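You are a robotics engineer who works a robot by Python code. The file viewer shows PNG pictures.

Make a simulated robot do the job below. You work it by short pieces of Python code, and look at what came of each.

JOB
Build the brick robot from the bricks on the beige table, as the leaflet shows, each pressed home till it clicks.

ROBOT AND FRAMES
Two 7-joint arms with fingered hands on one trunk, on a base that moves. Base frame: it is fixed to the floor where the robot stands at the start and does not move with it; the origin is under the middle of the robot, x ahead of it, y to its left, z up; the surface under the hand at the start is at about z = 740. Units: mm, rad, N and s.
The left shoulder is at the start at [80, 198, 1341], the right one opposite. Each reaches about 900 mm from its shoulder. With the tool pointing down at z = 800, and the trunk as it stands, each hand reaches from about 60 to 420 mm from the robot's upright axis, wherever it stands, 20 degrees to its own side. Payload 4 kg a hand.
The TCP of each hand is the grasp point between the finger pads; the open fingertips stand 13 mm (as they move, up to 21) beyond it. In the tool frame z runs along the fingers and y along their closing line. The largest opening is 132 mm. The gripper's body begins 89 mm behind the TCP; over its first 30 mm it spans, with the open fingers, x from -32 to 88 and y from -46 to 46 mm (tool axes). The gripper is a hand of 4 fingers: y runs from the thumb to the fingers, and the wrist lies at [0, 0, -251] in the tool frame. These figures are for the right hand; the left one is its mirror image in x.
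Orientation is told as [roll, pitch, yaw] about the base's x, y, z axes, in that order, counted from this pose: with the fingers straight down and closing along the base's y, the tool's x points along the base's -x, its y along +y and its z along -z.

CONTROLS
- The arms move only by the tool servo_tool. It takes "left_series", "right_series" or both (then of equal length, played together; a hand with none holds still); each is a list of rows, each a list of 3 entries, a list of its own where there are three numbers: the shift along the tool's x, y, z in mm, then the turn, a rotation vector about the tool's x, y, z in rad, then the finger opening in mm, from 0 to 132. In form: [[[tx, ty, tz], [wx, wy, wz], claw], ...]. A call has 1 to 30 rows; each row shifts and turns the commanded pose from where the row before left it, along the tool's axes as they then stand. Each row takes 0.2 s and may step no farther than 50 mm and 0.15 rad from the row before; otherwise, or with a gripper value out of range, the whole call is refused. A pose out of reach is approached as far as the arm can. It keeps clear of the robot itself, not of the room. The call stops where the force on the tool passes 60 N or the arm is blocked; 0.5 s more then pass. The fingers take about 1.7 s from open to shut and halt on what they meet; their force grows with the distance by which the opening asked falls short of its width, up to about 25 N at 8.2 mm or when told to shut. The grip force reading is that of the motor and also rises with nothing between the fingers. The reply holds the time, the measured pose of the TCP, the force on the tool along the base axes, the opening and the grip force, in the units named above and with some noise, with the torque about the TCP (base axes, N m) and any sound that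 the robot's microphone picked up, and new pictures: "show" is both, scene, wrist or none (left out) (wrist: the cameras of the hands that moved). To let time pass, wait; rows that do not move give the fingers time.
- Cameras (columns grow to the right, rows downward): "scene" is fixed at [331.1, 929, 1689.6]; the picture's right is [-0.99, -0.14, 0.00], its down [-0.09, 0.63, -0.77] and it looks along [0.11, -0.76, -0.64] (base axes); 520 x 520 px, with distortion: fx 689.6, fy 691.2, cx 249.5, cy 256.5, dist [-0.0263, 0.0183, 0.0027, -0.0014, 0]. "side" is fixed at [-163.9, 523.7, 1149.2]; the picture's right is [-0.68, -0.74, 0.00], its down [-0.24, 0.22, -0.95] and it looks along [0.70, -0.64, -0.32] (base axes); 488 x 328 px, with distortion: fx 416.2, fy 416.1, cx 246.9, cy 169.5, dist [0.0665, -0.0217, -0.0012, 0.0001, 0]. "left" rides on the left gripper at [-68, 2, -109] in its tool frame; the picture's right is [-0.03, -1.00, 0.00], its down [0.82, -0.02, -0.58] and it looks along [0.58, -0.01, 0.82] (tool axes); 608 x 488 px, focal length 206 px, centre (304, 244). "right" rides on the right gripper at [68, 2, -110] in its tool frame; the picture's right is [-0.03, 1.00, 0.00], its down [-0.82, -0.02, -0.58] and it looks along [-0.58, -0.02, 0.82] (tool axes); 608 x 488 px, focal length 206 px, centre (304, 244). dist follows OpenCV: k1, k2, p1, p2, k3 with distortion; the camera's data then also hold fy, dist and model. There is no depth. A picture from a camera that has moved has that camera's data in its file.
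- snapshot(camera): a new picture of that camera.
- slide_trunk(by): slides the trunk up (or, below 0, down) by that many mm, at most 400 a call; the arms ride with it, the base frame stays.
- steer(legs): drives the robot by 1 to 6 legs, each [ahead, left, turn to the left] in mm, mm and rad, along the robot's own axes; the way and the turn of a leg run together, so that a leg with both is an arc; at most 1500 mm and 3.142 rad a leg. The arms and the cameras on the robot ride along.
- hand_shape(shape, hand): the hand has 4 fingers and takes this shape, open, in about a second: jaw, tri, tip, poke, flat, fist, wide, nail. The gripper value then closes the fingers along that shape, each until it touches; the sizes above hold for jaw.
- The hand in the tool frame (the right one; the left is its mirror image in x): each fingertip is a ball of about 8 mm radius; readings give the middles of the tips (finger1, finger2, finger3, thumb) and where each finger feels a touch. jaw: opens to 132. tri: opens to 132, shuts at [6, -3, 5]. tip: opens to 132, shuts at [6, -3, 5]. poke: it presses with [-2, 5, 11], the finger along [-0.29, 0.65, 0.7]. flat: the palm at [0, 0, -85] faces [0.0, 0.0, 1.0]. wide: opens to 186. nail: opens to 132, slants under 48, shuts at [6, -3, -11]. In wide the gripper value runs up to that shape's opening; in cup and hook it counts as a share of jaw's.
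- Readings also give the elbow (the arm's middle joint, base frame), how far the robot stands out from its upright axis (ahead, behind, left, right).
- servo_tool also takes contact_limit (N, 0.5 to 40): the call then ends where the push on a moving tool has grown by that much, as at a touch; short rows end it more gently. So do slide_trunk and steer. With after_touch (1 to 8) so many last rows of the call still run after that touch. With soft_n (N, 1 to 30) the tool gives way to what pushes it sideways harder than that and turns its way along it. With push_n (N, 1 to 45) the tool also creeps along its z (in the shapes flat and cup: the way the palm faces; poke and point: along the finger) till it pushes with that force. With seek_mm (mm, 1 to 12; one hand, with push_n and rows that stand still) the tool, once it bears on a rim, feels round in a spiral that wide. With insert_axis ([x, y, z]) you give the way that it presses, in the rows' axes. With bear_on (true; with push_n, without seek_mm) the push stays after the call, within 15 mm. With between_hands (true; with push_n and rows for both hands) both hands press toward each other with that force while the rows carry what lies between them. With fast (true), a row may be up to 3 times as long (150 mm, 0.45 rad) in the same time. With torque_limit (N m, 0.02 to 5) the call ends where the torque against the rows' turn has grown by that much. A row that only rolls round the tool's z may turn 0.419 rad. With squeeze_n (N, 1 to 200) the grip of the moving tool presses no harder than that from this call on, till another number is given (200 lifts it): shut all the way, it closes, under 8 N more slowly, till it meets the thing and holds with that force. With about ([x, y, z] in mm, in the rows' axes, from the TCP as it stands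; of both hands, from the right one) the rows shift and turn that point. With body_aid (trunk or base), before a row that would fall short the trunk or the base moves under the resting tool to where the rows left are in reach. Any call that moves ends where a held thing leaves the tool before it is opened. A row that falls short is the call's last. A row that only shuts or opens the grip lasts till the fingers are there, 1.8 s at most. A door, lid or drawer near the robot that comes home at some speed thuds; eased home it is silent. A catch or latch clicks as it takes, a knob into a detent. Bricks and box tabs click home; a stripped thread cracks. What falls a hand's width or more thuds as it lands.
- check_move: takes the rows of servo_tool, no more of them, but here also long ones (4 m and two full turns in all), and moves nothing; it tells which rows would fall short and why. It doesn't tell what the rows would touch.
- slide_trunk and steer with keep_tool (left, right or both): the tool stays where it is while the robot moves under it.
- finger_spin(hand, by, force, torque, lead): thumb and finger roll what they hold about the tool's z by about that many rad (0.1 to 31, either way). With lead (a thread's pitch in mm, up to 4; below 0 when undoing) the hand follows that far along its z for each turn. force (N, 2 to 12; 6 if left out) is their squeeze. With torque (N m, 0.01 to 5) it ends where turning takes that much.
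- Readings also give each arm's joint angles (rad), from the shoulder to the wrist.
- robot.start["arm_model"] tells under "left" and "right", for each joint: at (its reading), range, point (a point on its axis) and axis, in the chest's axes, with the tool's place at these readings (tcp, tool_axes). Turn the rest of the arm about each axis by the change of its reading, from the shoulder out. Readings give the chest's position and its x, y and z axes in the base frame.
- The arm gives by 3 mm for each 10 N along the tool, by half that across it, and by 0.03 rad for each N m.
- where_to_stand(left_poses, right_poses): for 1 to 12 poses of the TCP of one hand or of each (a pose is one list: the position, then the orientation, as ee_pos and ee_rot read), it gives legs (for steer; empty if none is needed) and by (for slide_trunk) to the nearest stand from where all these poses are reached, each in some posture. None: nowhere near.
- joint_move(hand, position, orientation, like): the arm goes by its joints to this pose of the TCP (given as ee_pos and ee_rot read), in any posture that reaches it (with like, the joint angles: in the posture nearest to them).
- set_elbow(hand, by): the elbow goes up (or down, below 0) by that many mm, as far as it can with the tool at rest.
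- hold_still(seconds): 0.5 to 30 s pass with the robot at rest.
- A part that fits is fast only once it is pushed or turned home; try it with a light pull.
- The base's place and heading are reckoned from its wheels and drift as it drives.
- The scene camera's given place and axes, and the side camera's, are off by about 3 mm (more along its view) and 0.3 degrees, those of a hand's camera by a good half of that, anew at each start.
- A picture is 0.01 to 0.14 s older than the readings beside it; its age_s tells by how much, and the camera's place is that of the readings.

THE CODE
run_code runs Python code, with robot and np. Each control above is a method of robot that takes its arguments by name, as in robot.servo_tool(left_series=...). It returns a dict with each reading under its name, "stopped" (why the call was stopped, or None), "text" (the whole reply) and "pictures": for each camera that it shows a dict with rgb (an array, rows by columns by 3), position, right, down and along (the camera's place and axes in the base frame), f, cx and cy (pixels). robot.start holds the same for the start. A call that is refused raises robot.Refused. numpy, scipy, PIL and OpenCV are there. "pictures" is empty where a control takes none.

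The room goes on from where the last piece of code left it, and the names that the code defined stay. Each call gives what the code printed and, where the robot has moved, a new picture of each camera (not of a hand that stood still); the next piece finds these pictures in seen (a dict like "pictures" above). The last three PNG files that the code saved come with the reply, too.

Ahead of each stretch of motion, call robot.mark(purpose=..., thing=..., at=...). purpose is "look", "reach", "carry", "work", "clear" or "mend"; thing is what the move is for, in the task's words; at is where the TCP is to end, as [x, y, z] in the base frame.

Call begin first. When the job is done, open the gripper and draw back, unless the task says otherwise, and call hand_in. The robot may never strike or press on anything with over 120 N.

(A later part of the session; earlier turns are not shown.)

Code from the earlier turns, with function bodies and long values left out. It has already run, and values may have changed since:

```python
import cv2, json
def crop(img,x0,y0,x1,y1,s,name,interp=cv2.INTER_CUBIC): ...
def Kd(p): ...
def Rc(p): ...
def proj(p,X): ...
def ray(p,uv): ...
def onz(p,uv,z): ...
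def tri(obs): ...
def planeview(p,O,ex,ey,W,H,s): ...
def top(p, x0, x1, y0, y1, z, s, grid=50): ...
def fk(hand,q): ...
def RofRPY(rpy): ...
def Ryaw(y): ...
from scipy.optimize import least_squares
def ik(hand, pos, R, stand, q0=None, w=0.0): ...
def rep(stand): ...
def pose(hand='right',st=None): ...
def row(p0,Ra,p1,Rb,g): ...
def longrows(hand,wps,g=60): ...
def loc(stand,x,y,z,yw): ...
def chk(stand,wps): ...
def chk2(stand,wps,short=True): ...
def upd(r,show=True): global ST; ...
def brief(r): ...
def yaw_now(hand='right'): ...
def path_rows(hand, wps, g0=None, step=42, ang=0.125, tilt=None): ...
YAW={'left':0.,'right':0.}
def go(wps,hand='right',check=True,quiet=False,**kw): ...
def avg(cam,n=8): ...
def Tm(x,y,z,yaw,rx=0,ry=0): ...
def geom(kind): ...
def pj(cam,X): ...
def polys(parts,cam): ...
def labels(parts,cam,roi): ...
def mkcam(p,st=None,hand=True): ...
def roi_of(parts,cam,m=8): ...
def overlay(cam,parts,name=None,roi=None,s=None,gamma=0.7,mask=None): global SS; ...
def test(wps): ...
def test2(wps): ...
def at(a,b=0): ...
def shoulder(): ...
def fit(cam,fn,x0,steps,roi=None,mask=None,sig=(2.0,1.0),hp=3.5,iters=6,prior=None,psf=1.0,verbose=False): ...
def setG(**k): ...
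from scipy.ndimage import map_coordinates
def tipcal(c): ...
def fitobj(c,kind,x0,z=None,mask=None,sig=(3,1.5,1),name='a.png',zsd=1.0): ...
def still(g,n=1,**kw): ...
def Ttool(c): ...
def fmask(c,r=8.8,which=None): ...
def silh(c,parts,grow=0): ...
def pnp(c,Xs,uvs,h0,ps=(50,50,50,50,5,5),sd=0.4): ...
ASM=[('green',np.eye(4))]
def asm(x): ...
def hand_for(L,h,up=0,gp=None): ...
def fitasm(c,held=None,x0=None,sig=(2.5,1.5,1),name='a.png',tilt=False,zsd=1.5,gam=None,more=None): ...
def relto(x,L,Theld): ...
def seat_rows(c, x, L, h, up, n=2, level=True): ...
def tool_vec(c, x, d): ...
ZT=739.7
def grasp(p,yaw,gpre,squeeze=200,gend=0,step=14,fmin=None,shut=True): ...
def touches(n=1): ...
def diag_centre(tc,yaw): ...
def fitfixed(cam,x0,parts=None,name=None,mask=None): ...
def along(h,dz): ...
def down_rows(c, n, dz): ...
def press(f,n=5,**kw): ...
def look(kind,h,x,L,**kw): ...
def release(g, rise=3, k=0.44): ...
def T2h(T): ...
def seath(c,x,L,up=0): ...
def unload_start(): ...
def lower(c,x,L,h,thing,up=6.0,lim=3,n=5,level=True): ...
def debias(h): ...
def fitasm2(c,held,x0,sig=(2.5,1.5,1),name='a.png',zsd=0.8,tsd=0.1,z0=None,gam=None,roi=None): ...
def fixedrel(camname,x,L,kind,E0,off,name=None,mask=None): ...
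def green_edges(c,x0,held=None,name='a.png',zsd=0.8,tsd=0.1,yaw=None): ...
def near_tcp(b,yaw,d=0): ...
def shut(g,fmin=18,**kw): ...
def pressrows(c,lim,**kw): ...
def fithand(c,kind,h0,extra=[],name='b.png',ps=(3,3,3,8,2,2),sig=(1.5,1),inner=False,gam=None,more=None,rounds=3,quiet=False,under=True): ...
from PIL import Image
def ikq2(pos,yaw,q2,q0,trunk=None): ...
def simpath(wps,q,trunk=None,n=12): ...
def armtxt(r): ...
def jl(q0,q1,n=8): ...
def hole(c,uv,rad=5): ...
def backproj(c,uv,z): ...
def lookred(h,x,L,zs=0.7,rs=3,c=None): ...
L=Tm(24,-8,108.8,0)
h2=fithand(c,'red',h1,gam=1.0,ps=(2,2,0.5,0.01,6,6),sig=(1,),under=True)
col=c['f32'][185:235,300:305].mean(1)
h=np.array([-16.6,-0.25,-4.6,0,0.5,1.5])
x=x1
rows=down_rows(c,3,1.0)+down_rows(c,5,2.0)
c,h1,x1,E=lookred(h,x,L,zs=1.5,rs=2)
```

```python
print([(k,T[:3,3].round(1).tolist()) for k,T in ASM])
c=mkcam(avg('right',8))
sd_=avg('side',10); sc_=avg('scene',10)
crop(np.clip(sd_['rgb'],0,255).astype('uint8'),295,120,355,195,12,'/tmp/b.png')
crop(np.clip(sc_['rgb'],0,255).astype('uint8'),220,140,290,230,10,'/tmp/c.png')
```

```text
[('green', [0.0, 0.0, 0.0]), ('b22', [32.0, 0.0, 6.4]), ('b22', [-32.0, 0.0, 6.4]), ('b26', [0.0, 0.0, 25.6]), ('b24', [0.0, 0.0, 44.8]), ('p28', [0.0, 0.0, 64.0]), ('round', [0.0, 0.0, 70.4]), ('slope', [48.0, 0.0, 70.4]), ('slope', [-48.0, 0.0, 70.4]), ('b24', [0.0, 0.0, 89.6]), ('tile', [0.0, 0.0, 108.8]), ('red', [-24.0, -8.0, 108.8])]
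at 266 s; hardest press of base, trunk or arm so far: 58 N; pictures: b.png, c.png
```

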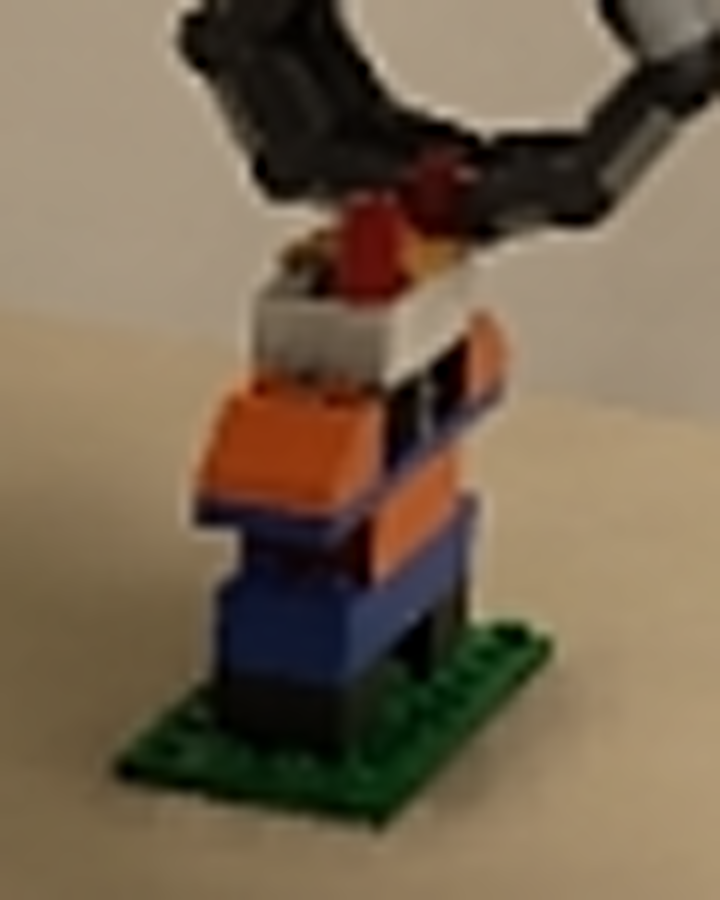

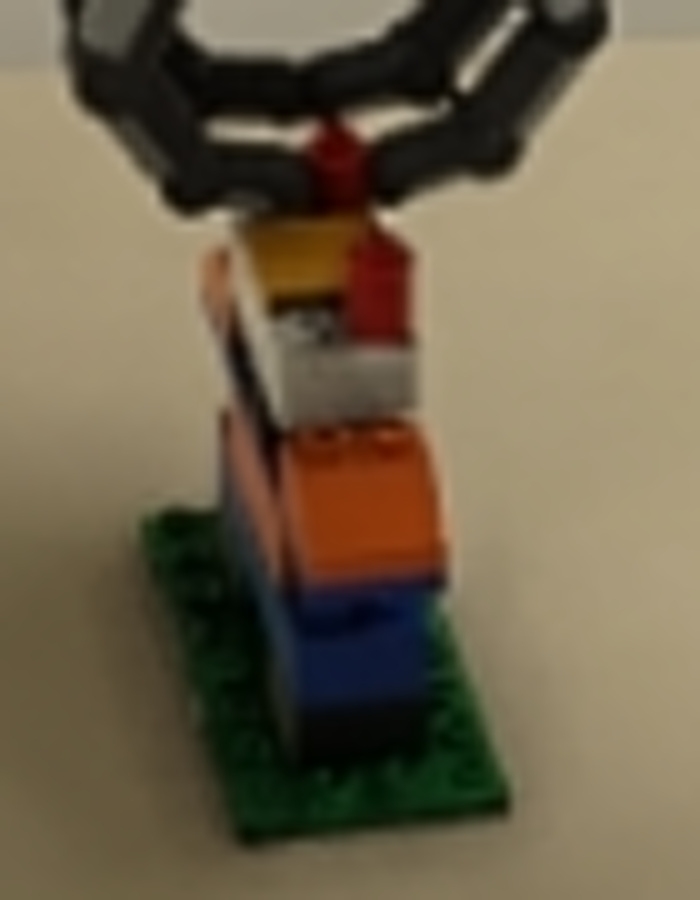

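```python
HEAD=[9,10,11]
def parts2(q,headidx=HEAD,A=None):
    A=ASM if A is None else A
    Tb=Tm(*q[:6]); Th=Tm(0,0,89.6,0)@Tm(*q[6:12])@Tm(0,0,-89.6,0)
    return [(k,Tb@(Th@T if i in headidx else T),round(T[2,3]/3.0)) for i,(k,T) in enumerate(A)]
def fit2(c,x,held=None,headidx=HEAD,name='a.png',q6=None):
    m=fmask(c,10.5)
    if held is not None: m&=~silh(c,[held],3)
    q0=np.r_[x[:4],0,0,np.zeros(6)]; qs=q0.copy()
    if q6 is not None: qs[6:]=q6
    fn=lambda q:parts2(q,headidx)
    q,sd,e=fit(c,fn,qs,[.3,.3,.4,.3,.4,.4,.3,.3,.4,.4,.6,.6],sig=(1.5,1),psf=.85,mask=m,prior=(q0,[20,20,1.5,20,.2,.2,1,1,3,1,4,6]),iters=8)
    print('body',q[:6],'head dx dy dz yaw roll pitch',q[6:],'sd',sd[6:],round(e,2))
    if name: overlay(c,fn(q)+([held] if held is not None else []),name,mask=fmask(c))
    return q
qq=fit2(c,x,held=('red',Ttool(c)@Tm(*h1),1e4))
Th=Tm(*qq[6:]); print([ (Th@[a,b,0,1])[2].round(2) for a in(-32,-8,8,32) for b in(-8,8)])
```

```text
body [ 507.54 -384.92  741.02  -70.73    0.16   -0.01] head dx dy dz yaw roll pitch [ 0.83 -1.62  1.98 -0.1  -4.07 -0.8 ] sd [0.15 0.17 0.39 0.2  0.28 0.28] 0.65
[np.float64(2.1), np.float64(0.96), np.float64(2.43), np.float64(1.3), np.float64(2.66), np.float64(1.52), np.float64(2.99), np.float64(1.86)]
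at 266 s; hardest press of base, trunk or arm so far: 58 N; pictures: a.png
```

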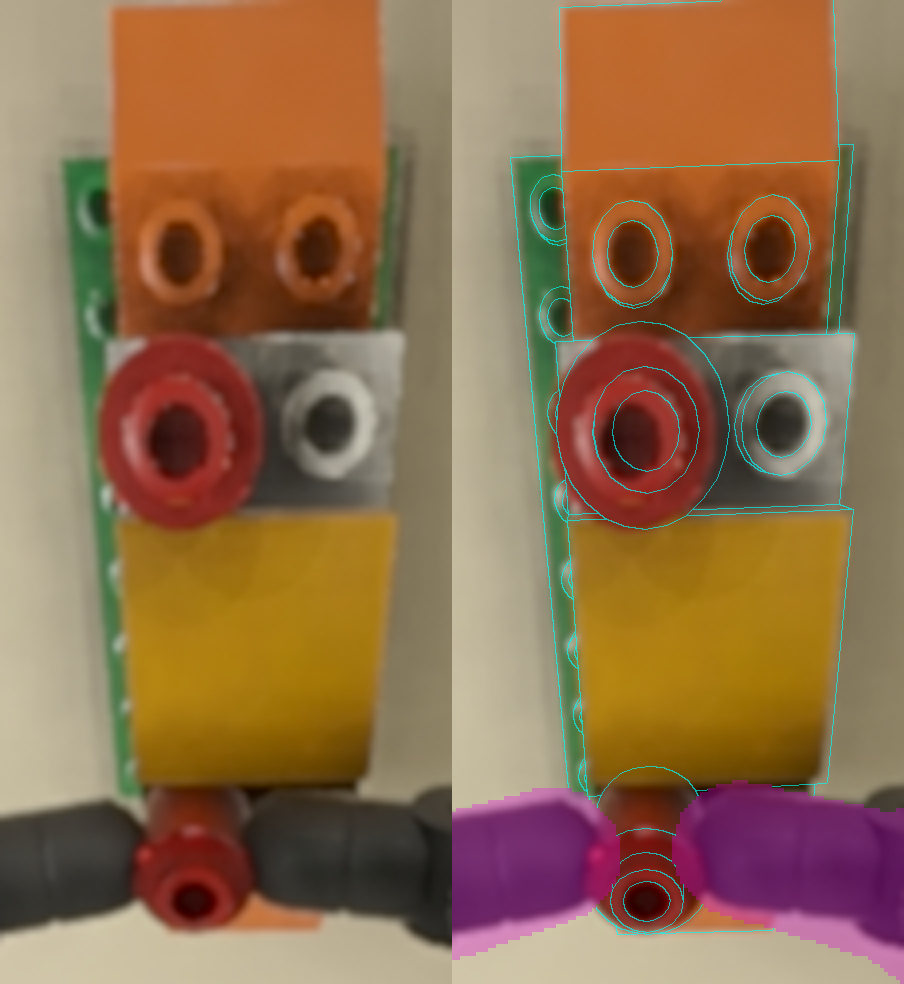

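```python
for s in ([0,0,0.7,0,0,2.0],[0.5,0,1.2,0,1,3.0]):
    qq=fit2(c,x,held=('red',Ttool(c)@Tm(*h1),1e4),q6=s)
    Th=Tm(*qq[6:]); print([ float((Th@[a,b,0,1])[2].round(2)) for a in(-32,-8,8,32) for b in(-8,8)])
```

```text
body [ 507.73 -384.88  741.3   -70.74    0.32    0.01] head dx dy dz yaw roll pitch [ 0.01  0.17  0.32 -0.09  0.2   1.17] sd [0.12 0.16 0.36 0.2  0.24 0.22] 0.6
[0.95, 1.0, 0.46, 0.51, 0.13, 0.19, -0.36, -0.3]
body [ 507.54 -384.97  741.    -70.87    0.23   -0.05] head dx dy dz yaw roll pitch [ 0.55  1.05 -0.15 -0.64  1.96  0.85] sd [0.09 0.15 0.32 0.16 0.27 0.21] 0.63
[0.05, 0.59, -0.31, 0.24, -0.55, 0.0, -0.9, -0.35]
at 266 s; hardest press of base, trunk or arm so far: 58 N; pictures: a.png
```

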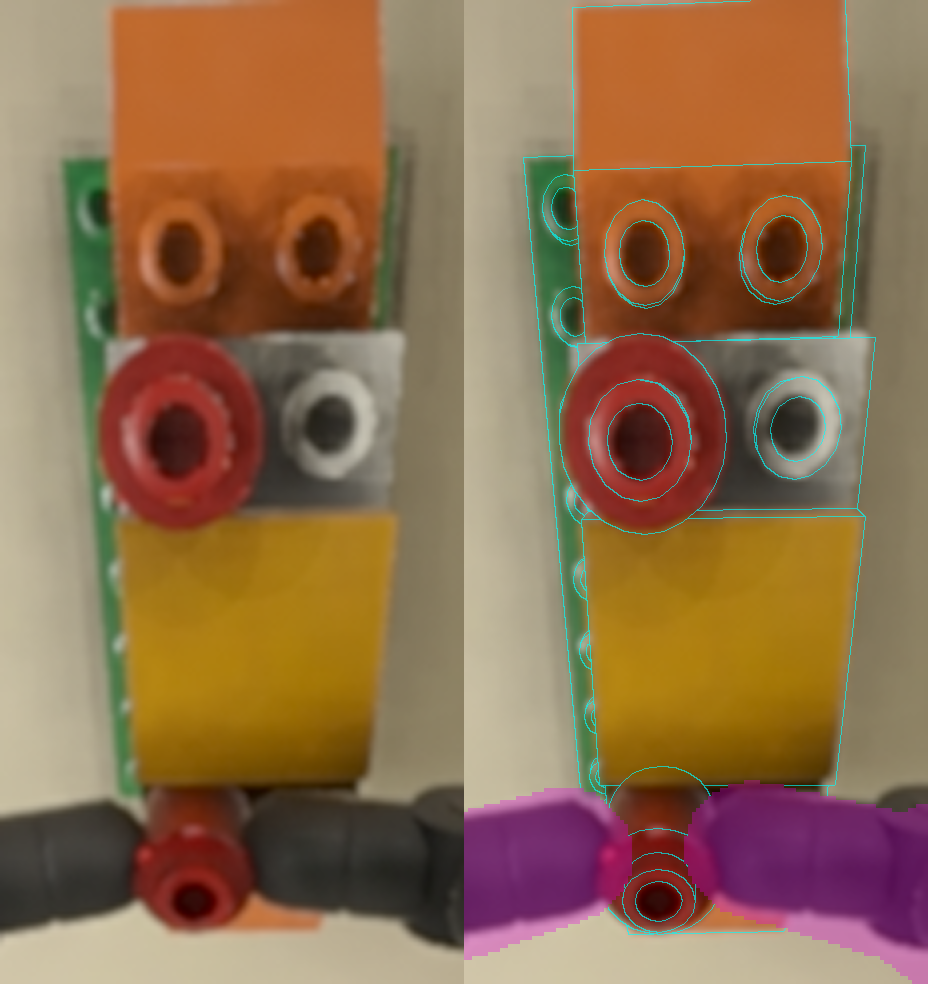

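```python
ASM.append(('red',L))
robot.mark(purpose='mend',thing='white 2x4 brick, popped on the black round',at=[507.7,-384.9,831.5])
r=release(46,rise=1)
c=mkcam(avg('right',6))
HEAD=[9,10,11,12]
qq=fit2(c,np.r_[507.7,-384.9,741,-70.7],headidx=HEAD,q6=[0,0,0.4,0,0,1.2])
Th=Tm(*qq[6:]); print([ float((Th@[a,b,0,1])[2].round(2)) for a in(-32,-8,8,32) for b in(-8,8)])
```

```text
time_s: 268.8
right_ee_pos: [513.8, -424.9, 851.5]
right_ee_rot: [0.001, 0.002, -1.236]
right_contact_force: [0.3, -0.5, 0.2]
right_moment: [0.02, -0.02, 0.04]
right_gripper_width: 44.2
right_gripper_force: 0.0
right_fingertips: [[18.5, 30.4, -10.0], [-18.3, 31.0, -11.2], [-17.9, -30.9, -11.2], [17.9, -31.3, -11.3]]
right_joint angles: [0.552, -0.122, 0.435, 1.497, 2.32, 2.278, 1.529]
right joints allow a turn about the tool's z of: [1.396, -4.712]
trunk travel left (down, up): [-791.0, 49.0]
robot x, y, heading: [80.0, -75.5, 0.098]
hardest press of base, trunk or arm so far: 58 N
stops so far: 2
body [ 507.59 -383.38  739.82  -70.95    0.4     0.04] head dx dy dz yaw roll pitch [-0.09  0.31  0.41 -0.21  0.27  1.31] sd [0.13 0.14 0.29 0.12 0.22 0.22] 0.64
[1.1, 1.18, 0.56, 0.63, 0.19, 0.27, -0.36, -0.28]
at 269 s; hardest press of base, trunk or arm so far: 58 N; pictures: scene, right, side, a.png
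```

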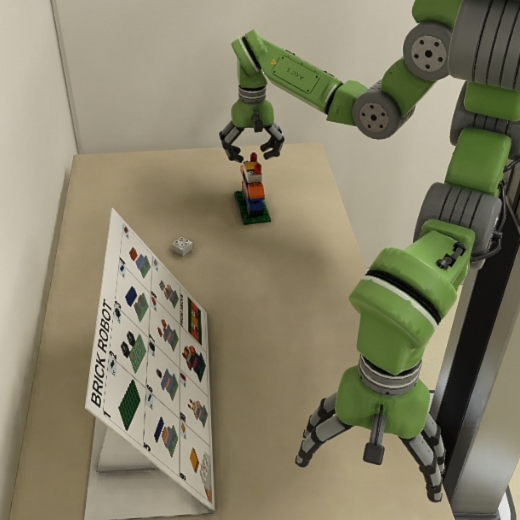

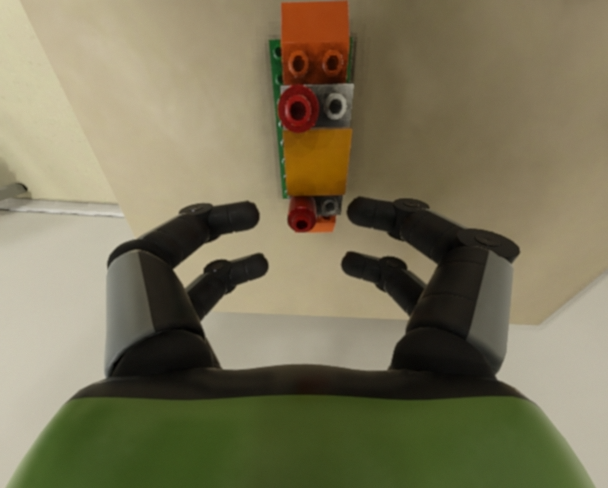

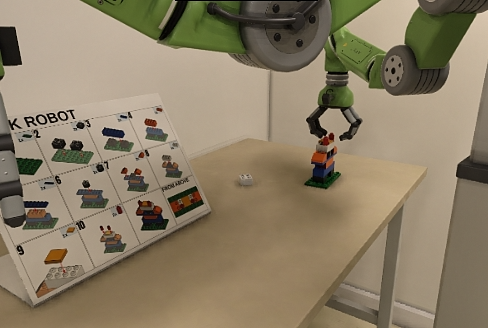

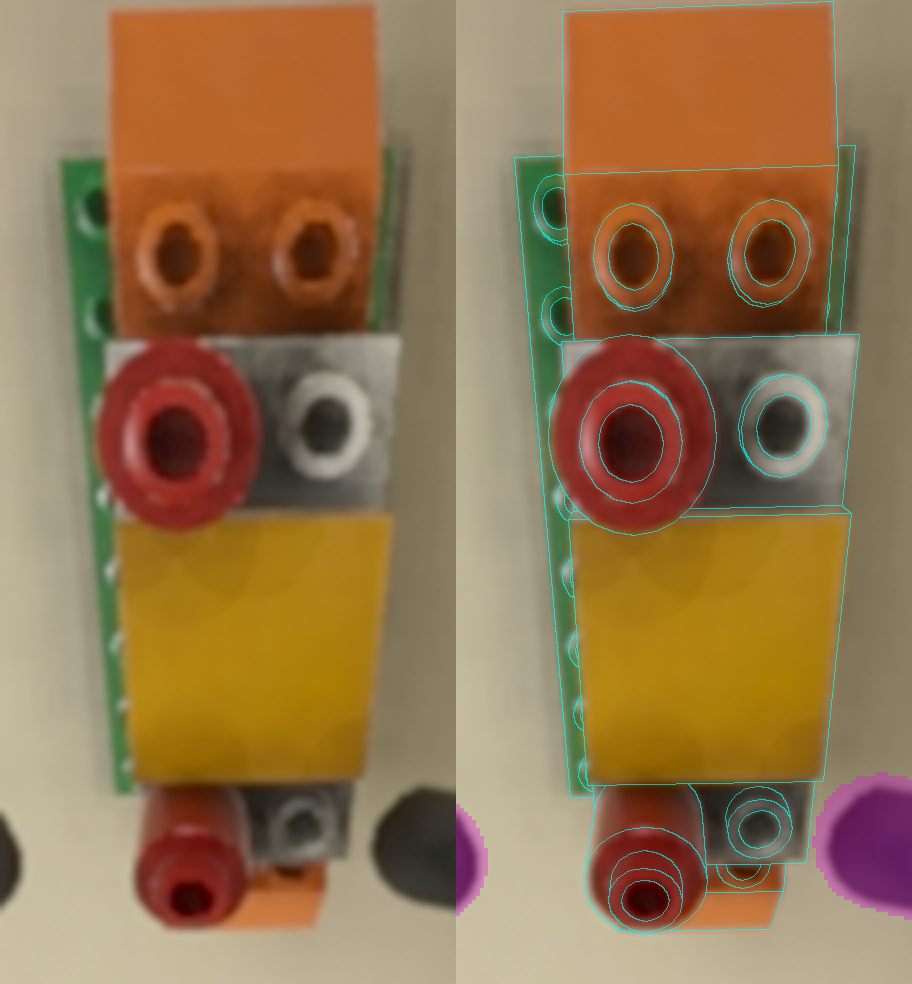

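```python
x=np.r_[qq[:4],0,0]; GP=np.r_[x[0],x[1],ZT,x[3]]; Tb=Tm(*x[:4]); yw=x[3]
P=lambda a,b,z:(*(Tb@[a,b,0,1])[:2],z)
W=[(*P(39,-1.0,853),yw,46),(*P(20,0,847),yw,46),(*P(2,0,837),yw,46),(*P(0,0,831.8),yw,46)]
print(np.round(W,1)); YAW['right']=-70.8
r=go(W,step=9,quiet=True,contact_limit=4); armtxt(r)
c=mkcam(avg('right',4))
qq=fit2(c,x,headidx=HEAD,q6=qq[6:]); print('head in tool',c['Rt'].T@((Tm(*qq[:6])@[0,0,89.6,1])[:3]-c['tcp']))
```

```text
[[ 519.4 -420.6  853.   -70.9   46. ]
 [ 514.1 -402.3  847.   -70.9   46. ]
 [ 508.2 -385.3  837.   -70.9   46. ]
 [ 507.6 -383.4  831.8  -70.9   46. ]]
['right_ee_pos: [507.9, -382.5, 831.7]', 'right_ee_rot: [-0.001, 0.002, -1.236]', 'right_contact_force: [0.2, 0.1, -0.2]', 'right_joint angles: [0.452, -0.173, 0.387, 1.552, 2.363, 2.206, 1.676]', 'right_elbow: [219.8, -281.8, 1059.7]', 'trunk travel left (down, up): [-791.0, 49.0]', 'stops so far: 2']
body [ 507.8  -383.04  739.12  -70.74    0.2     0.1 ] head dx dy dz yaw roll pitch [ 0.8  -0.02 -0.5  -0.27  0.14  1.33] sd [0.15 0.16 0.29 0.16 0.23 0.17] 0.52
head in tool [-0.64 -0.58  2.98]
at 272 s; hardest press of base, trunk or arm so far: 58 N; pictures: scene, right, side, a.png
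```

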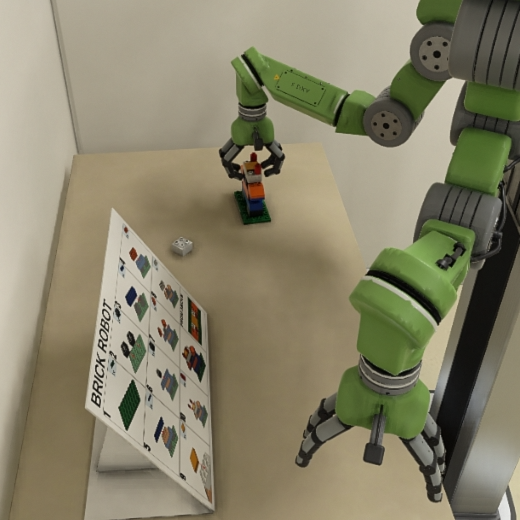

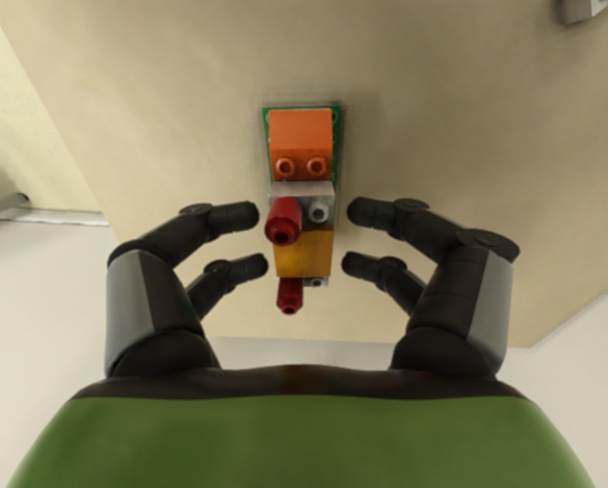

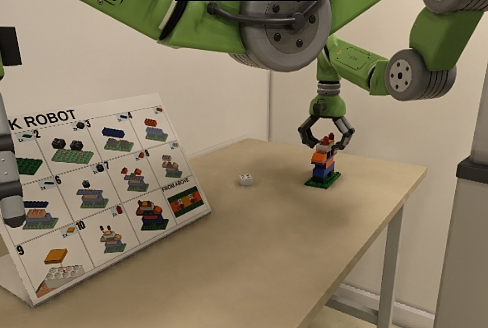

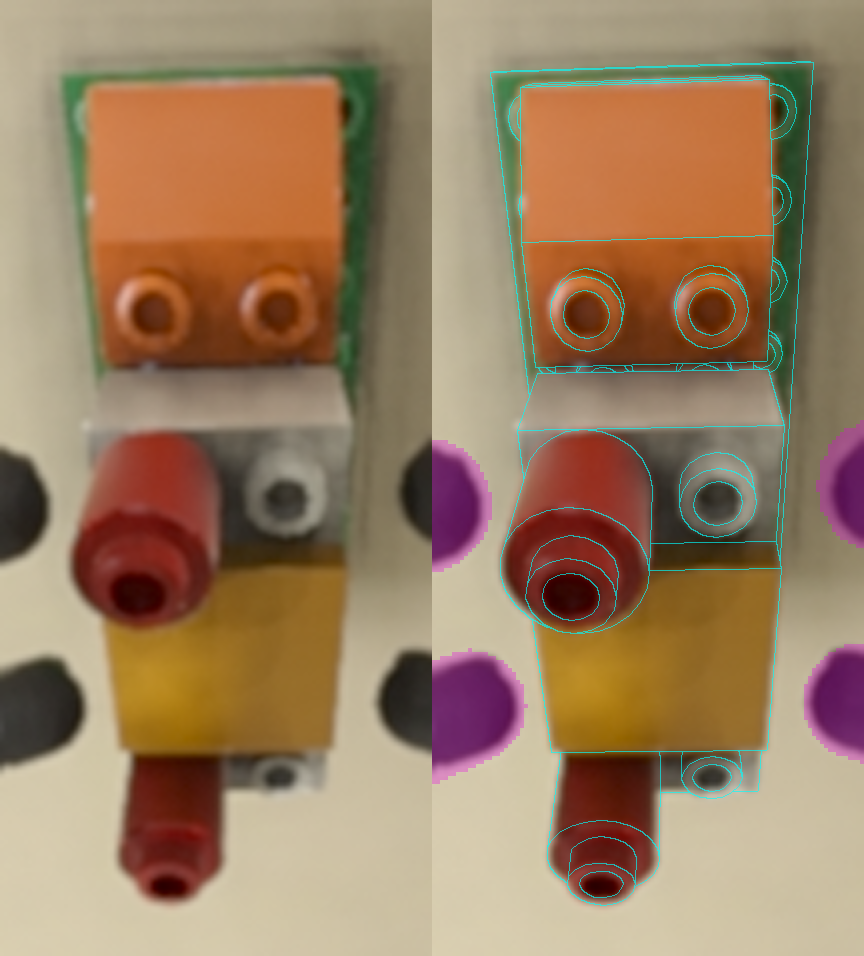

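```python
r=shut(10,squeeze_n=200)
c=mkcam(avg('right',2))
r=pressrows(c,23)
c=mkcam(avg('right',6))
qq=fit2(c,x,headidx=HEAD,q6=[0.3,0,0,0,0,0.6])
```

```text
time_s: 272.9
right_ee_pos: [507.8, -382.7, 831.5]
right_ee_rot: [-0.001, 0.002, -1.236]
right_contact_force: [0.7, 0.0, -0.7]
right_mean force: [-0.11, -0.08, 0.41]
right_moment: [0.02, 0.0, 0.01]
right_gripper_width: 27.6
right_gripper_force: 25.0
right_fingertips: [[18.4, 20.1, -12.4], [-17.9, 20.3, -12.5], [-18.1, -21.3, -12.1], [19.3, -22.3, -12.2]]
right_touch: [[18.5, 14.5, -8.8], [-18.7, 15.3, -8.9], [-18.2, -15.8, -9.5], [21.3, -17.0, -8.6]]
right_joint angles: [0.452, -0.173, 0.387, 1.552, 2.365, 2.204, 1.676]
right joints allow a turn about the tool's z of: [1.222, -4.712]
trunk travel left (down, up): [-791.0, 49.0]
robot x, y, heading: [80.0, -75.5, 0.098]
hardest press of base, trunk or arm so far: 58 N
stops so far: 2
time_s: 275.0
right_ee_pos: [509.6, -384.5, 829.3]
right_ee_rot: [0.0, -0.003, -1.234]
right_contact_force: [0.3, 0.4, 4.7]
right_moment: [-0.15, 0.04, -0.04]
right_gripper_width: 28.3
right_gripper_force: 24.6
right_fingertips: [[18.4, 20.1, -12.4], [-18.0, 20.7, -12.3], [-18.1, -21.4, -11.7], [19.3, -22.3, -12.2]]
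right_touch: [[18.1, 15.2, -8.9], [-18.9, 15.3, -9.0], [-18.3, -16.5, -9.1], [22.0, -17.0, -9.3]]
right_joint angles: [0.45, -0.168, 0.379, 1.546, 2.372, 2.189, 1.686]
right joints allow a turn about the tool's z of: [1.222, -4.712]
trunk travel left (down, up): [-791.0, 49.0]
robot x, y, heading: [80.1, -75.6, 0.098]
heard: click
hardest press of base, trunk or arm so far: 58 N
stops so far: 2
stopped in row 8 (right hand): the force on the tool changed by as much as was asked; the commanded pose now lies on the row's line, as far along as the tool got
body [ 509.12 -384.86  739.59  -70.66    0.39    0.04] head dx dy dz yaw roll pitch [ 0.8   0.02 -0.29 -0.15 -0.34  0.68] sd [0.17 0.15 0.25 0.13 0.21 0.17] 0.45
at 275 s; hardest press of base, trunk or arm so far: 58 N; pictures: scene, right, side, a.png
```

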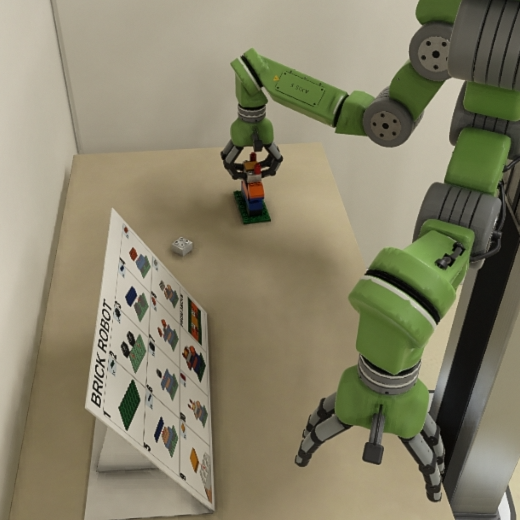

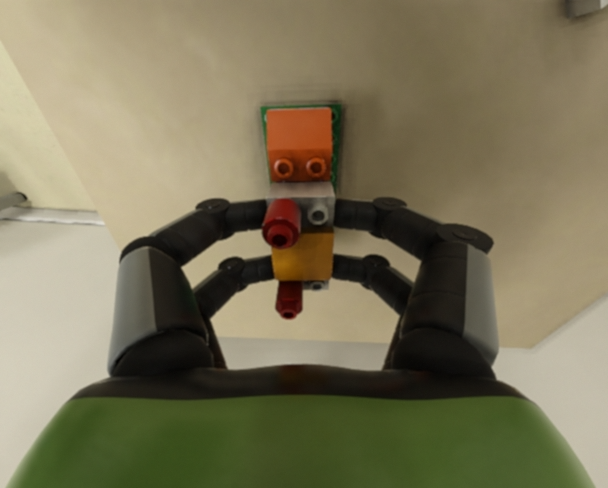

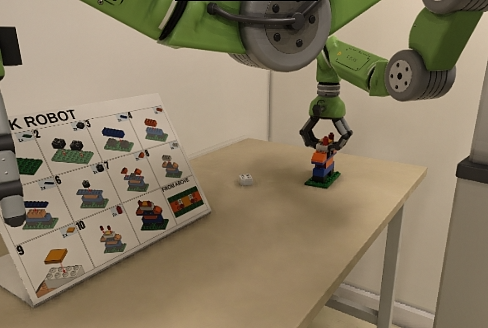

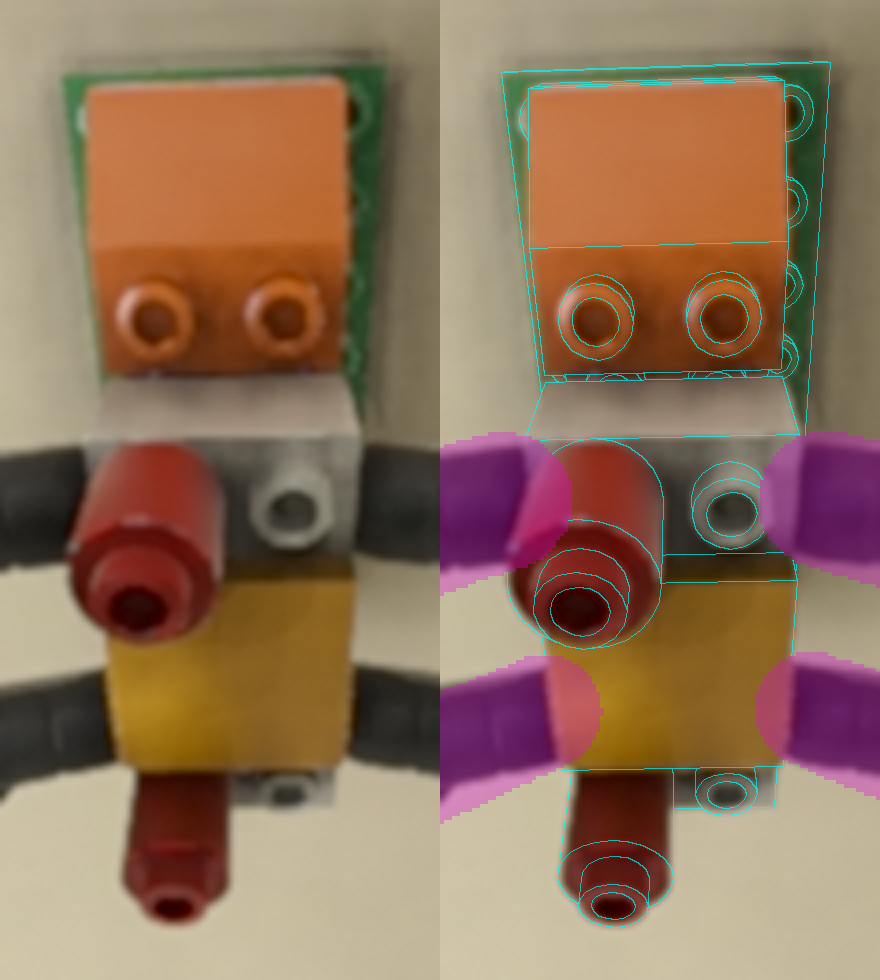

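```python
x=np.r_[qq[:4],0,0]
for s in ([0,0,0,0,0,0],[0,0,-0.3,0,0,-0.5],[0.5,0,0.3,0,0,1.3]):
    q_=fit2(c,x,headidx=HEAD,q6=s,name=None)
sd2=avg('side',10); sc2=avg('scene',10)
def two(a,b,box,s,name):
    x0,y0,x1,y1=box; f=lambda p:cv2.resize(np.clip(p['rgb'],0,255).astype('uint8')[y0:y1,x0:x1],None,fx=s,fy=s,interpolation=cv2.INTER_CUBIC)
    Image.fromarray(np.hstack([f(a),f(b)])).save(name)
two(sd_,sd2,(298,125,348,192),12,'/tmp/b.png'); two(sc_,sc2,(228,145,278,228),11,'/tmp/c.png')
```

```text
body [ 509.3  -384.94  739.49  -70.55    0.43   -0.02] head dx dy dz yaw roll pitch [ 0.87 -0.1  -0.3  -0.24 -0.45  0.65] sd [0.16 0.15 0.27 0.14 0.23 0.17] 0.45
body [ 509.13 -384.85  739.5   -70.65    0.39    0.05] head dx dy dz yaw roll pitch [ 0.83 -0.11 -0.24 -0.17 -0.57  0.67] sd [0.15 0.15 0.24 0.14 0.23 0.16] 0.45
body [ 509.25 -384.96  739.58  -70.57    0.41   -0.02] head dx dy dz yaw roll pitch [ 0.77 -0.07 -0.29 -0.27 -0.44  0.77] sd [0.18 0.15 0.27 0.14 0.23 0.17] 0.45
at 275 s; hardest press of base, trunk or arm so far: 58 N; pictures: b.png, c.png
```

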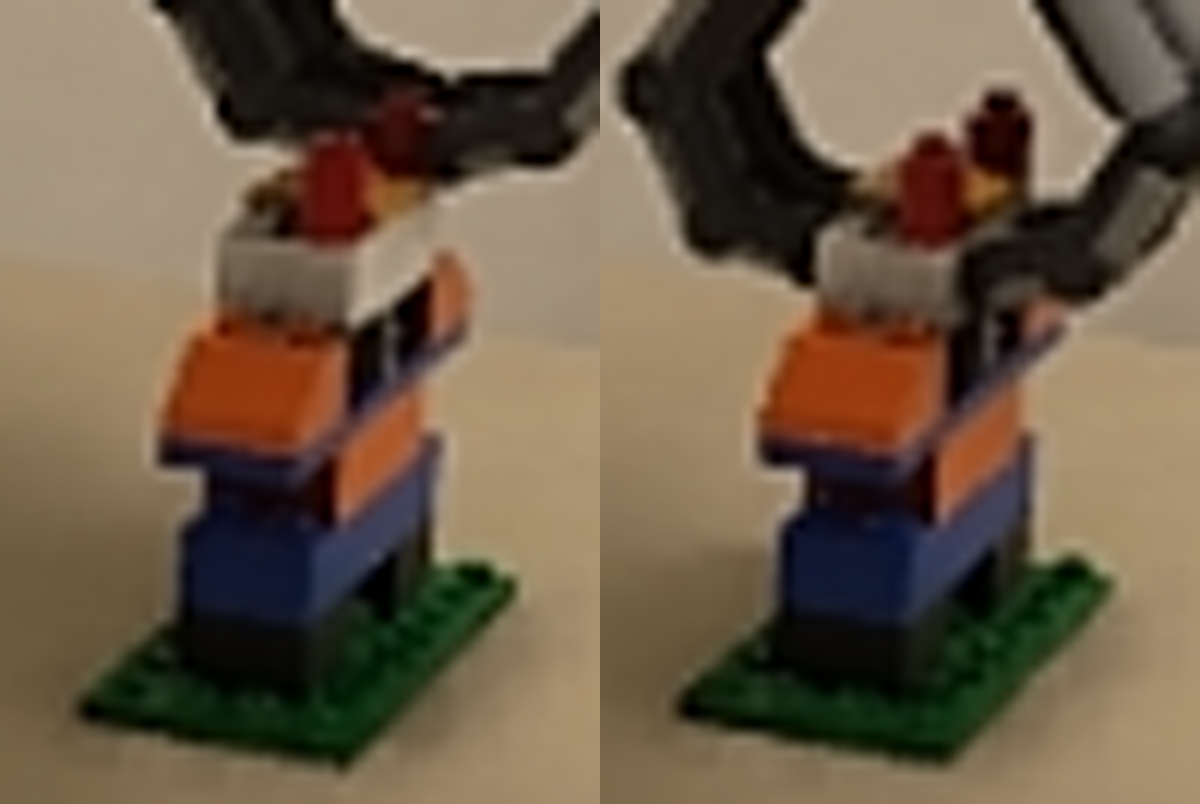

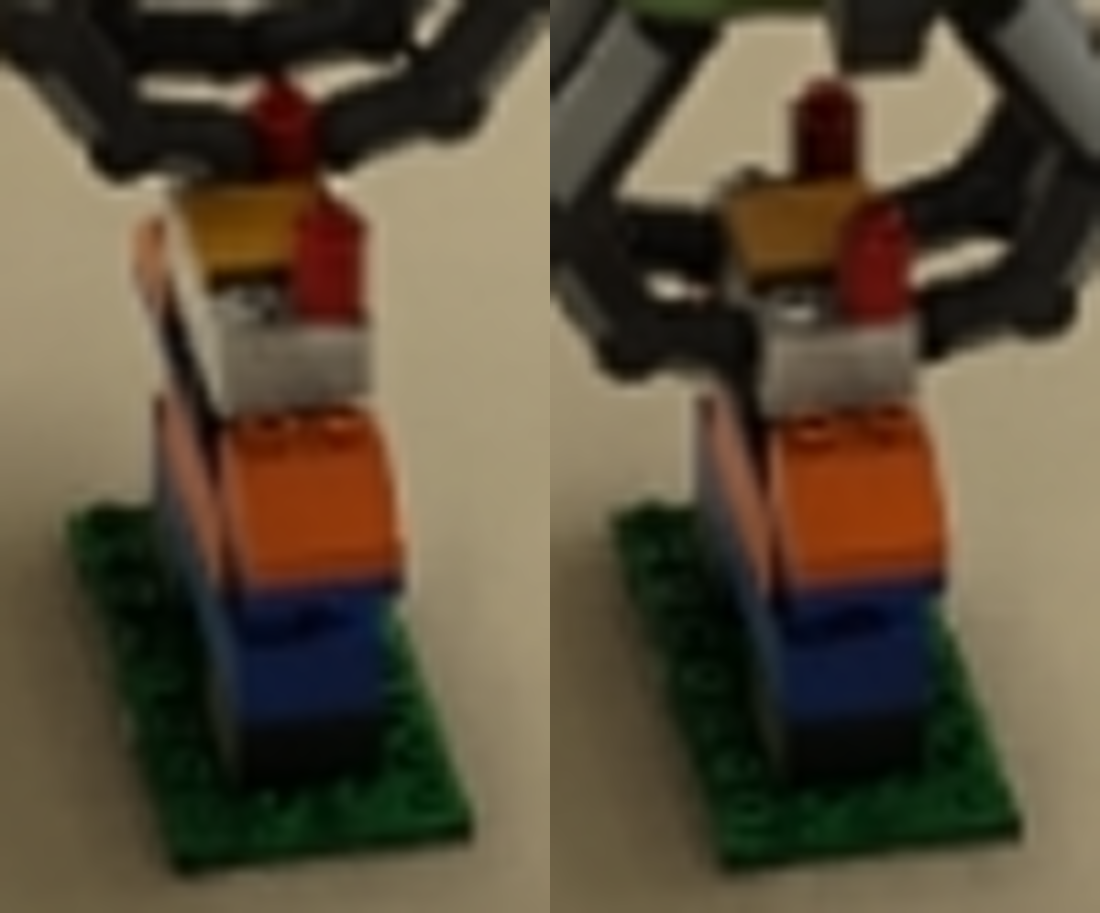

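```python
def shift(a,b,box):
    x0,y0,x1,y1=box; A=cv2.GaussianBlur(a['rgb'].astype(np.float32),(0,0),0.5); B=cv2.GaussianBlur(b['rgb'].astype(np.float32),(0,0),0.5)
    yy,xx=np.mgrid[y0:y1+.01:0.25,x0:x1+.01:0.25]
    Ap=np.stack([map_coordinates(A[...,k],[yy,xx],order=3) for k in range(3)],-1)
    def f(z):
        Bp=np.stack([map_coordinates(B[...,k],[yy+z[1],xx+z[0]],order=3) for k in range(3)],-1); return (Bp*z[2]-Ap).ravel()
    s=least_squares(f,[0,0,1.],diff_step=None,x_scale=[1,1,.1]); return s.x.round(2),np.sqrt((s.fun**2).mean()).round(1)
S=lambda u,v:(298+u/12-0.5,125+v/12-0.5)
print('side white top edge',shift(sd_,sd2,(*S(235,215),*S(335,285))))
print('side red foot',shift(sd_,sd2,(*S(290,195),*S(345,270))))
print('side slope',shift(sd_,sd2,(*S(150,360),*S(330,480))))
C=lambda u,v:(228+u/11-0.5,145+v/11-0.5)
print('scene red foot/white edge',shift(sc_,sc2,(*C(240,250),*C(345,355))))
print('scene slope',shift(sc_,sc2,(*C(230,470),*C(420,620))))
Tb=Tm(*x[:4]); X=(Tb@[-32,0,108.8,1])[:3]
for cam in (sd2,sc2): print('px per mm up',(proj(cam,X+[0,0,1])-proj(cam,X)).round(3),'per mm along a',(proj(cam,X+Tb[:3,0])-proj(cam,X)).round(3))
```

```text
side white top edge (array([0.09, 0.17, 0.98]), np.float64(10.3))
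side red foot (array([-0.02,  0.15,  1.02]), np.float64(6.2))
side slope (array([-0.  , -0.14,  0.97]), np.float64(4.6))
scene red foot/white edge (array([0.01, 0.  , 1.02]), np.float64(8.9))
scene slope (array([-0.36, -0.19,  0.98]), np.float64(3.3))
px per mm up [[ 0.02 -0.36]] per mm along a [[ 0.12 -0.09]]
px per mm up [[ 0.   -0.38]] per mm along a [[-0.09 -0.24]]
at 275 s; hardest press of base, trunk or arm so far: 58 N; pictures: none, as the robot has not moved
```

```python
robot.mark(purpose='clear',thing='white 2x4 brick',at=[509,-384,885])
r=release(46,rise=1)
c=mkcam(avg('right',8))
for s in ([0,0,0,0,0,0],[0.5,0,0.3,0,0,1.3]):
    q_=fit2(c,x,headidx=HEAD,q6=s)
sd3=avg('side',10); sc3=avg('scene',10)
print('side white top edge',shift(sd_,sd3,(*S(235,215),*S(335,285))),'red foot',shift(sd_,sd3,(*S(290,195),*S(345,270))),'slope',shift(sd_,sd3,(*S(150,360),*S(330,480))))
print('scene red foot',shift(sc_,sc3,(*C(240,250),*C(345,355))),'slope',shift(sc_,sc3,(*C(230,470),*C(420,620))))
```

```text
time_s: 277.1
right_ee_pos: [506.7, -384.8, 829.5]
right_ee_rot: [0.001, 0.003, -1.235]
right_contact_force: [-0.3, 0.3, 0.0]
right_moment: [0.03, 0.02, 0.01]
right_gripper_width: 47.5
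right_gripper_force: 0.0
right_fingertips: [[18.0, 31.0, -10.2], [-17.8, 30.8, -11.9], [-18.3, -30.9, -11.3], [18.1, -31.4, -11.4]]
right_joint angles: [0.454, -0.171, 0.382, 1.55, 2.372, 2.194, 1.681]
right joints allow a turn about the tool's z of: [1.222, -4.712]
trunk travel left (down, up): [-791.0, 49.0]
robot x, y, heading: [80.0, -75.5, 0.098]
hardest press of base, trunk or arm so far: 58 N
stops so far: 2
body [ 506.79 -385.    739.45  -69.79    0.34    0.28] head dx dy dz yaw roll pitch [ 0.68 -0.23 -0.79 -0.53  0.19  0.39] sd [0.16 0.15 0.28 0.16 0.23 0.18] 0.55
body [ 507.33 -385.15  741.08  -69.45    0.47    0.2 ] head dx dy dz yaw roll pitch [ 0.69 -0.53 -2.57 -0.87  0.08  0.32] sd [0.14 0.16 0.3  0.16 0.24 0.17] 0.56
side white top edge (array([0.45, 0.32, 0.97]), np.float64(10.5)) red foot (array([-0.05,  0.28,  1.  ]), np.float64(6.8)) slope (array([0.41, 0.  , 0.97]), np.float64(4.9))
scene red foot (array([0.66, 0.28, 1.03]), np.float64(8.9)) slope (array([0.55, 0.01, 0.98]), np.float64(4.0))
at 277 s; hardest press of base, trunk or arm so far: 58 N; pictures: scene, right, side, a.png
```

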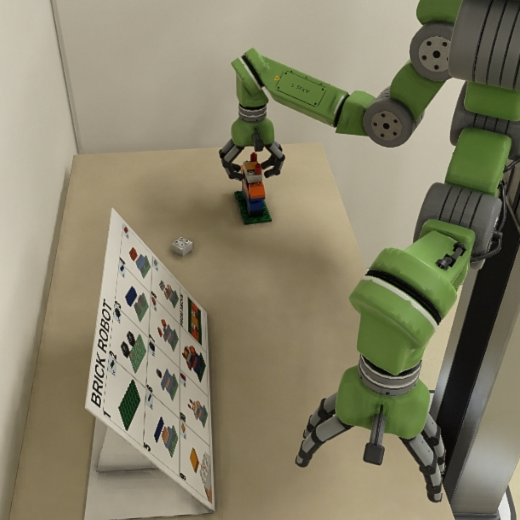

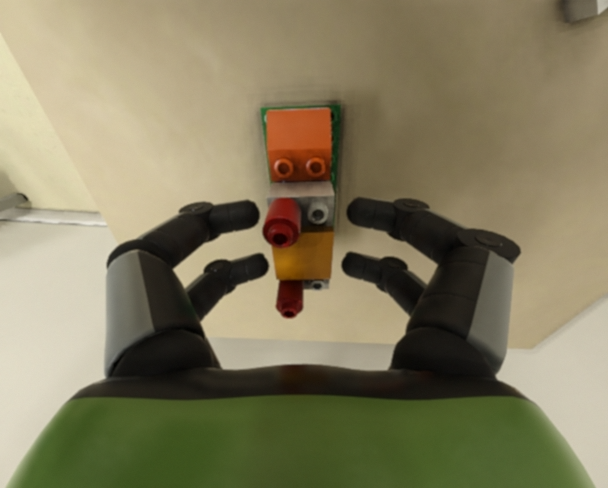

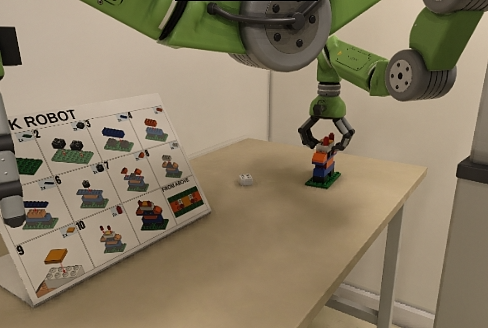

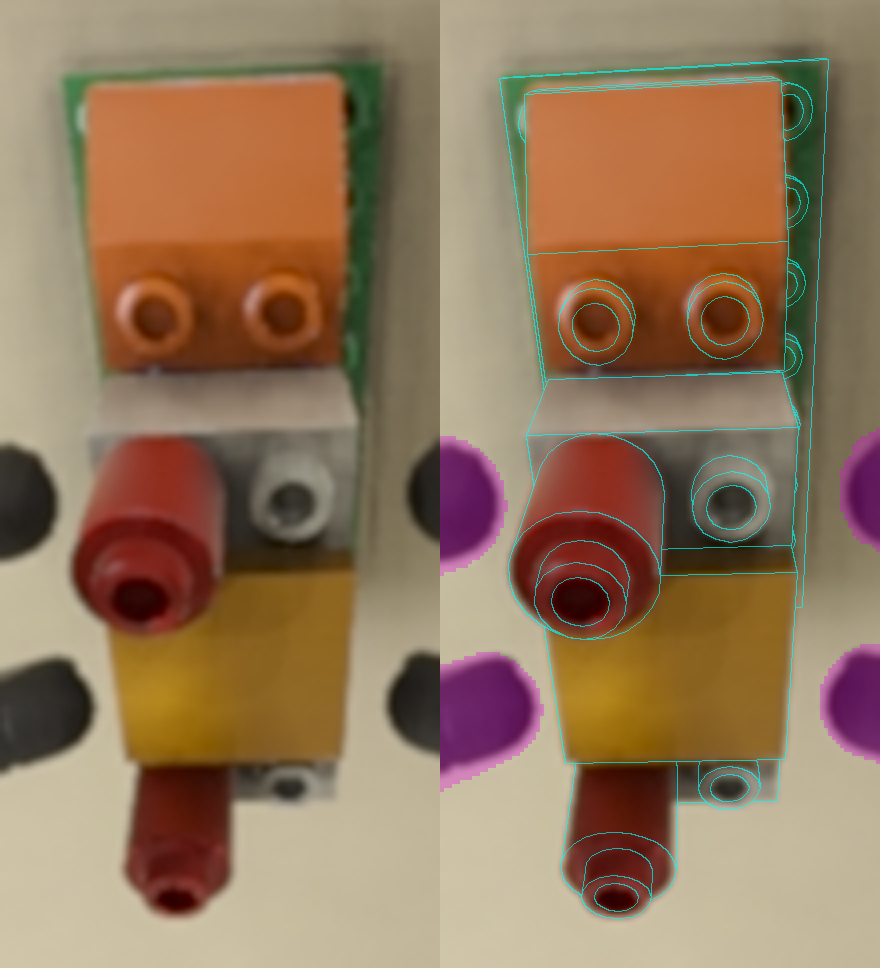

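```python
x=fitasm(c,None,np.r_[506.6,-385.0,739.3,-70.8],sig=(1.5,1),name='b.png')
q_=fit2(c,x,headidx=HEAD,name=None)
q_=fit2(c,q_,headidx=HEAD,q6=q_[6:],name=None)
q_=fit2(c,x,headidx=[12],name=None)
```

```text
asm [ 506.41 -384.89  738.95  -70.19    0.32    0.66] [0.09 0.09 0.1  0.06 0.05 0.06] 0.56
body [ 506.72 -384.9   739.01  -69.97    0.42    0.22] head dx dy dz yaw roll pitch [ 0.92 -0.14 -0.39 -0.42 -0.06  0.5 ] sd [0.16 0.14 0.28 0.13 0.22 0.17] 0.54
body [ 506.75 -384.91  739.02  -69.92    0.42    0.21] head dx dy dz yaw roll pitch [ 0.89 -0.12 -0.37 -0.45  0.04  0.54] sd [0.15 0.14 0.29 0.14 0.22 0.17] 0.53
body [ 506.41 -384.96  739.01  -70.06    0.25    0.61] head dx dy dz yaw roll pitch [ 0.88 -0.38 -0.61  0.3   0.55  2.29] sd [0.5  0.4  0.38 0.57 0.55 0.81] 0.56
at 277 s; hardest press of base, trunk or arm so far: 58 N; pictures: b.png
```

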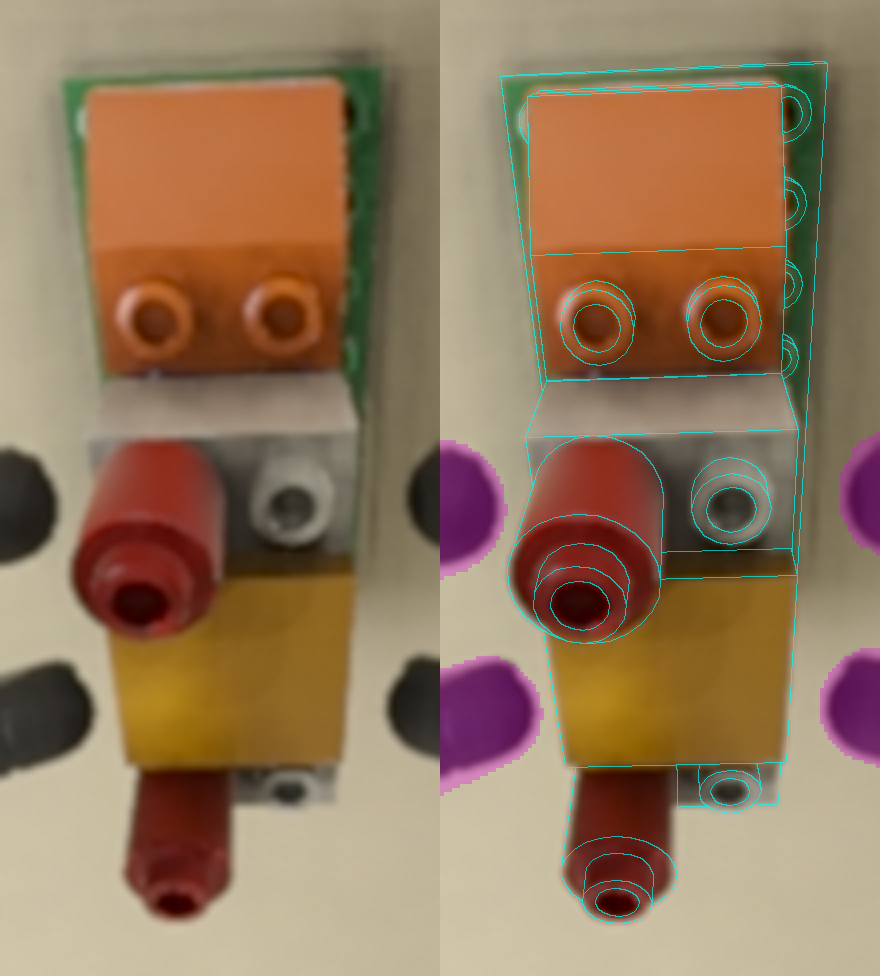

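```python
Tb=Tm(506.6,-384.9,ZT,-70.5); yw=-70.6
W=[(*P(10,0,840),yw,47),(*P(45,-1,858),yw,47),(*P(90,-4,870),yw,50)]
robot.mark(purpose='clear',thing='brick robot',at=[490,-560,945])
r=go(W,step=24,quiet=True); armtxt(r)
c=mkcam(avg('right',8))
x=fitasm(c,None,np.r_[506.6,-385.0,739.5,-70.5],sig=(2,1.5,1),name='b.png')
q_=fit2(c,x,headidx=HEAD,name=None)
q_=fit2(c,x,headidx=[12],name=None)
```

```text
['right_ee_pos: [533.1, -470.3, 871.3]', 'right_ee_rot: [-0.001, -0.001, -1.228]', 'right_contact_force: [0.0, 0.6, -0.5]', 'right_joint angles: [0.628, -0.005, 0.452, 1.389, 2.285, 2.32, 1.415]', 'right_elbow: [269.5, -315.9, 1078.4]', 'trunk travel left (down, up): [-791.0, 49.0]', 'stops so far: 2']
asm [ 507.33 -384.2   739.46  -70.37    0.24    0.14] [0.05 0.06 0.18 0.06 0.04 0.04] 0.53
body [ 507.32 -384.18  739.01  -70.24    0.31    0.08] head dx dy dz yaw roll pitch [-0.12  0.34  0.53 -0.23  0.37  0.56] sd [0.13 0.13 0.44 0.12 0.23 0.22] 0.53
body [ 507.3  -384.04  739.38  -70.39    0.24    0.19] head dx dy dz yaw roll pitch [ 1.13  0.76  1.26  0.82  1.64 -1.5 ] sd [0.36 0.37 0.7  0.44 0.51 0.53] 0.53
at 279 s; hardest press of base, trunk or arm so far: 58 N; pictures: scene, right, side, b.png
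```

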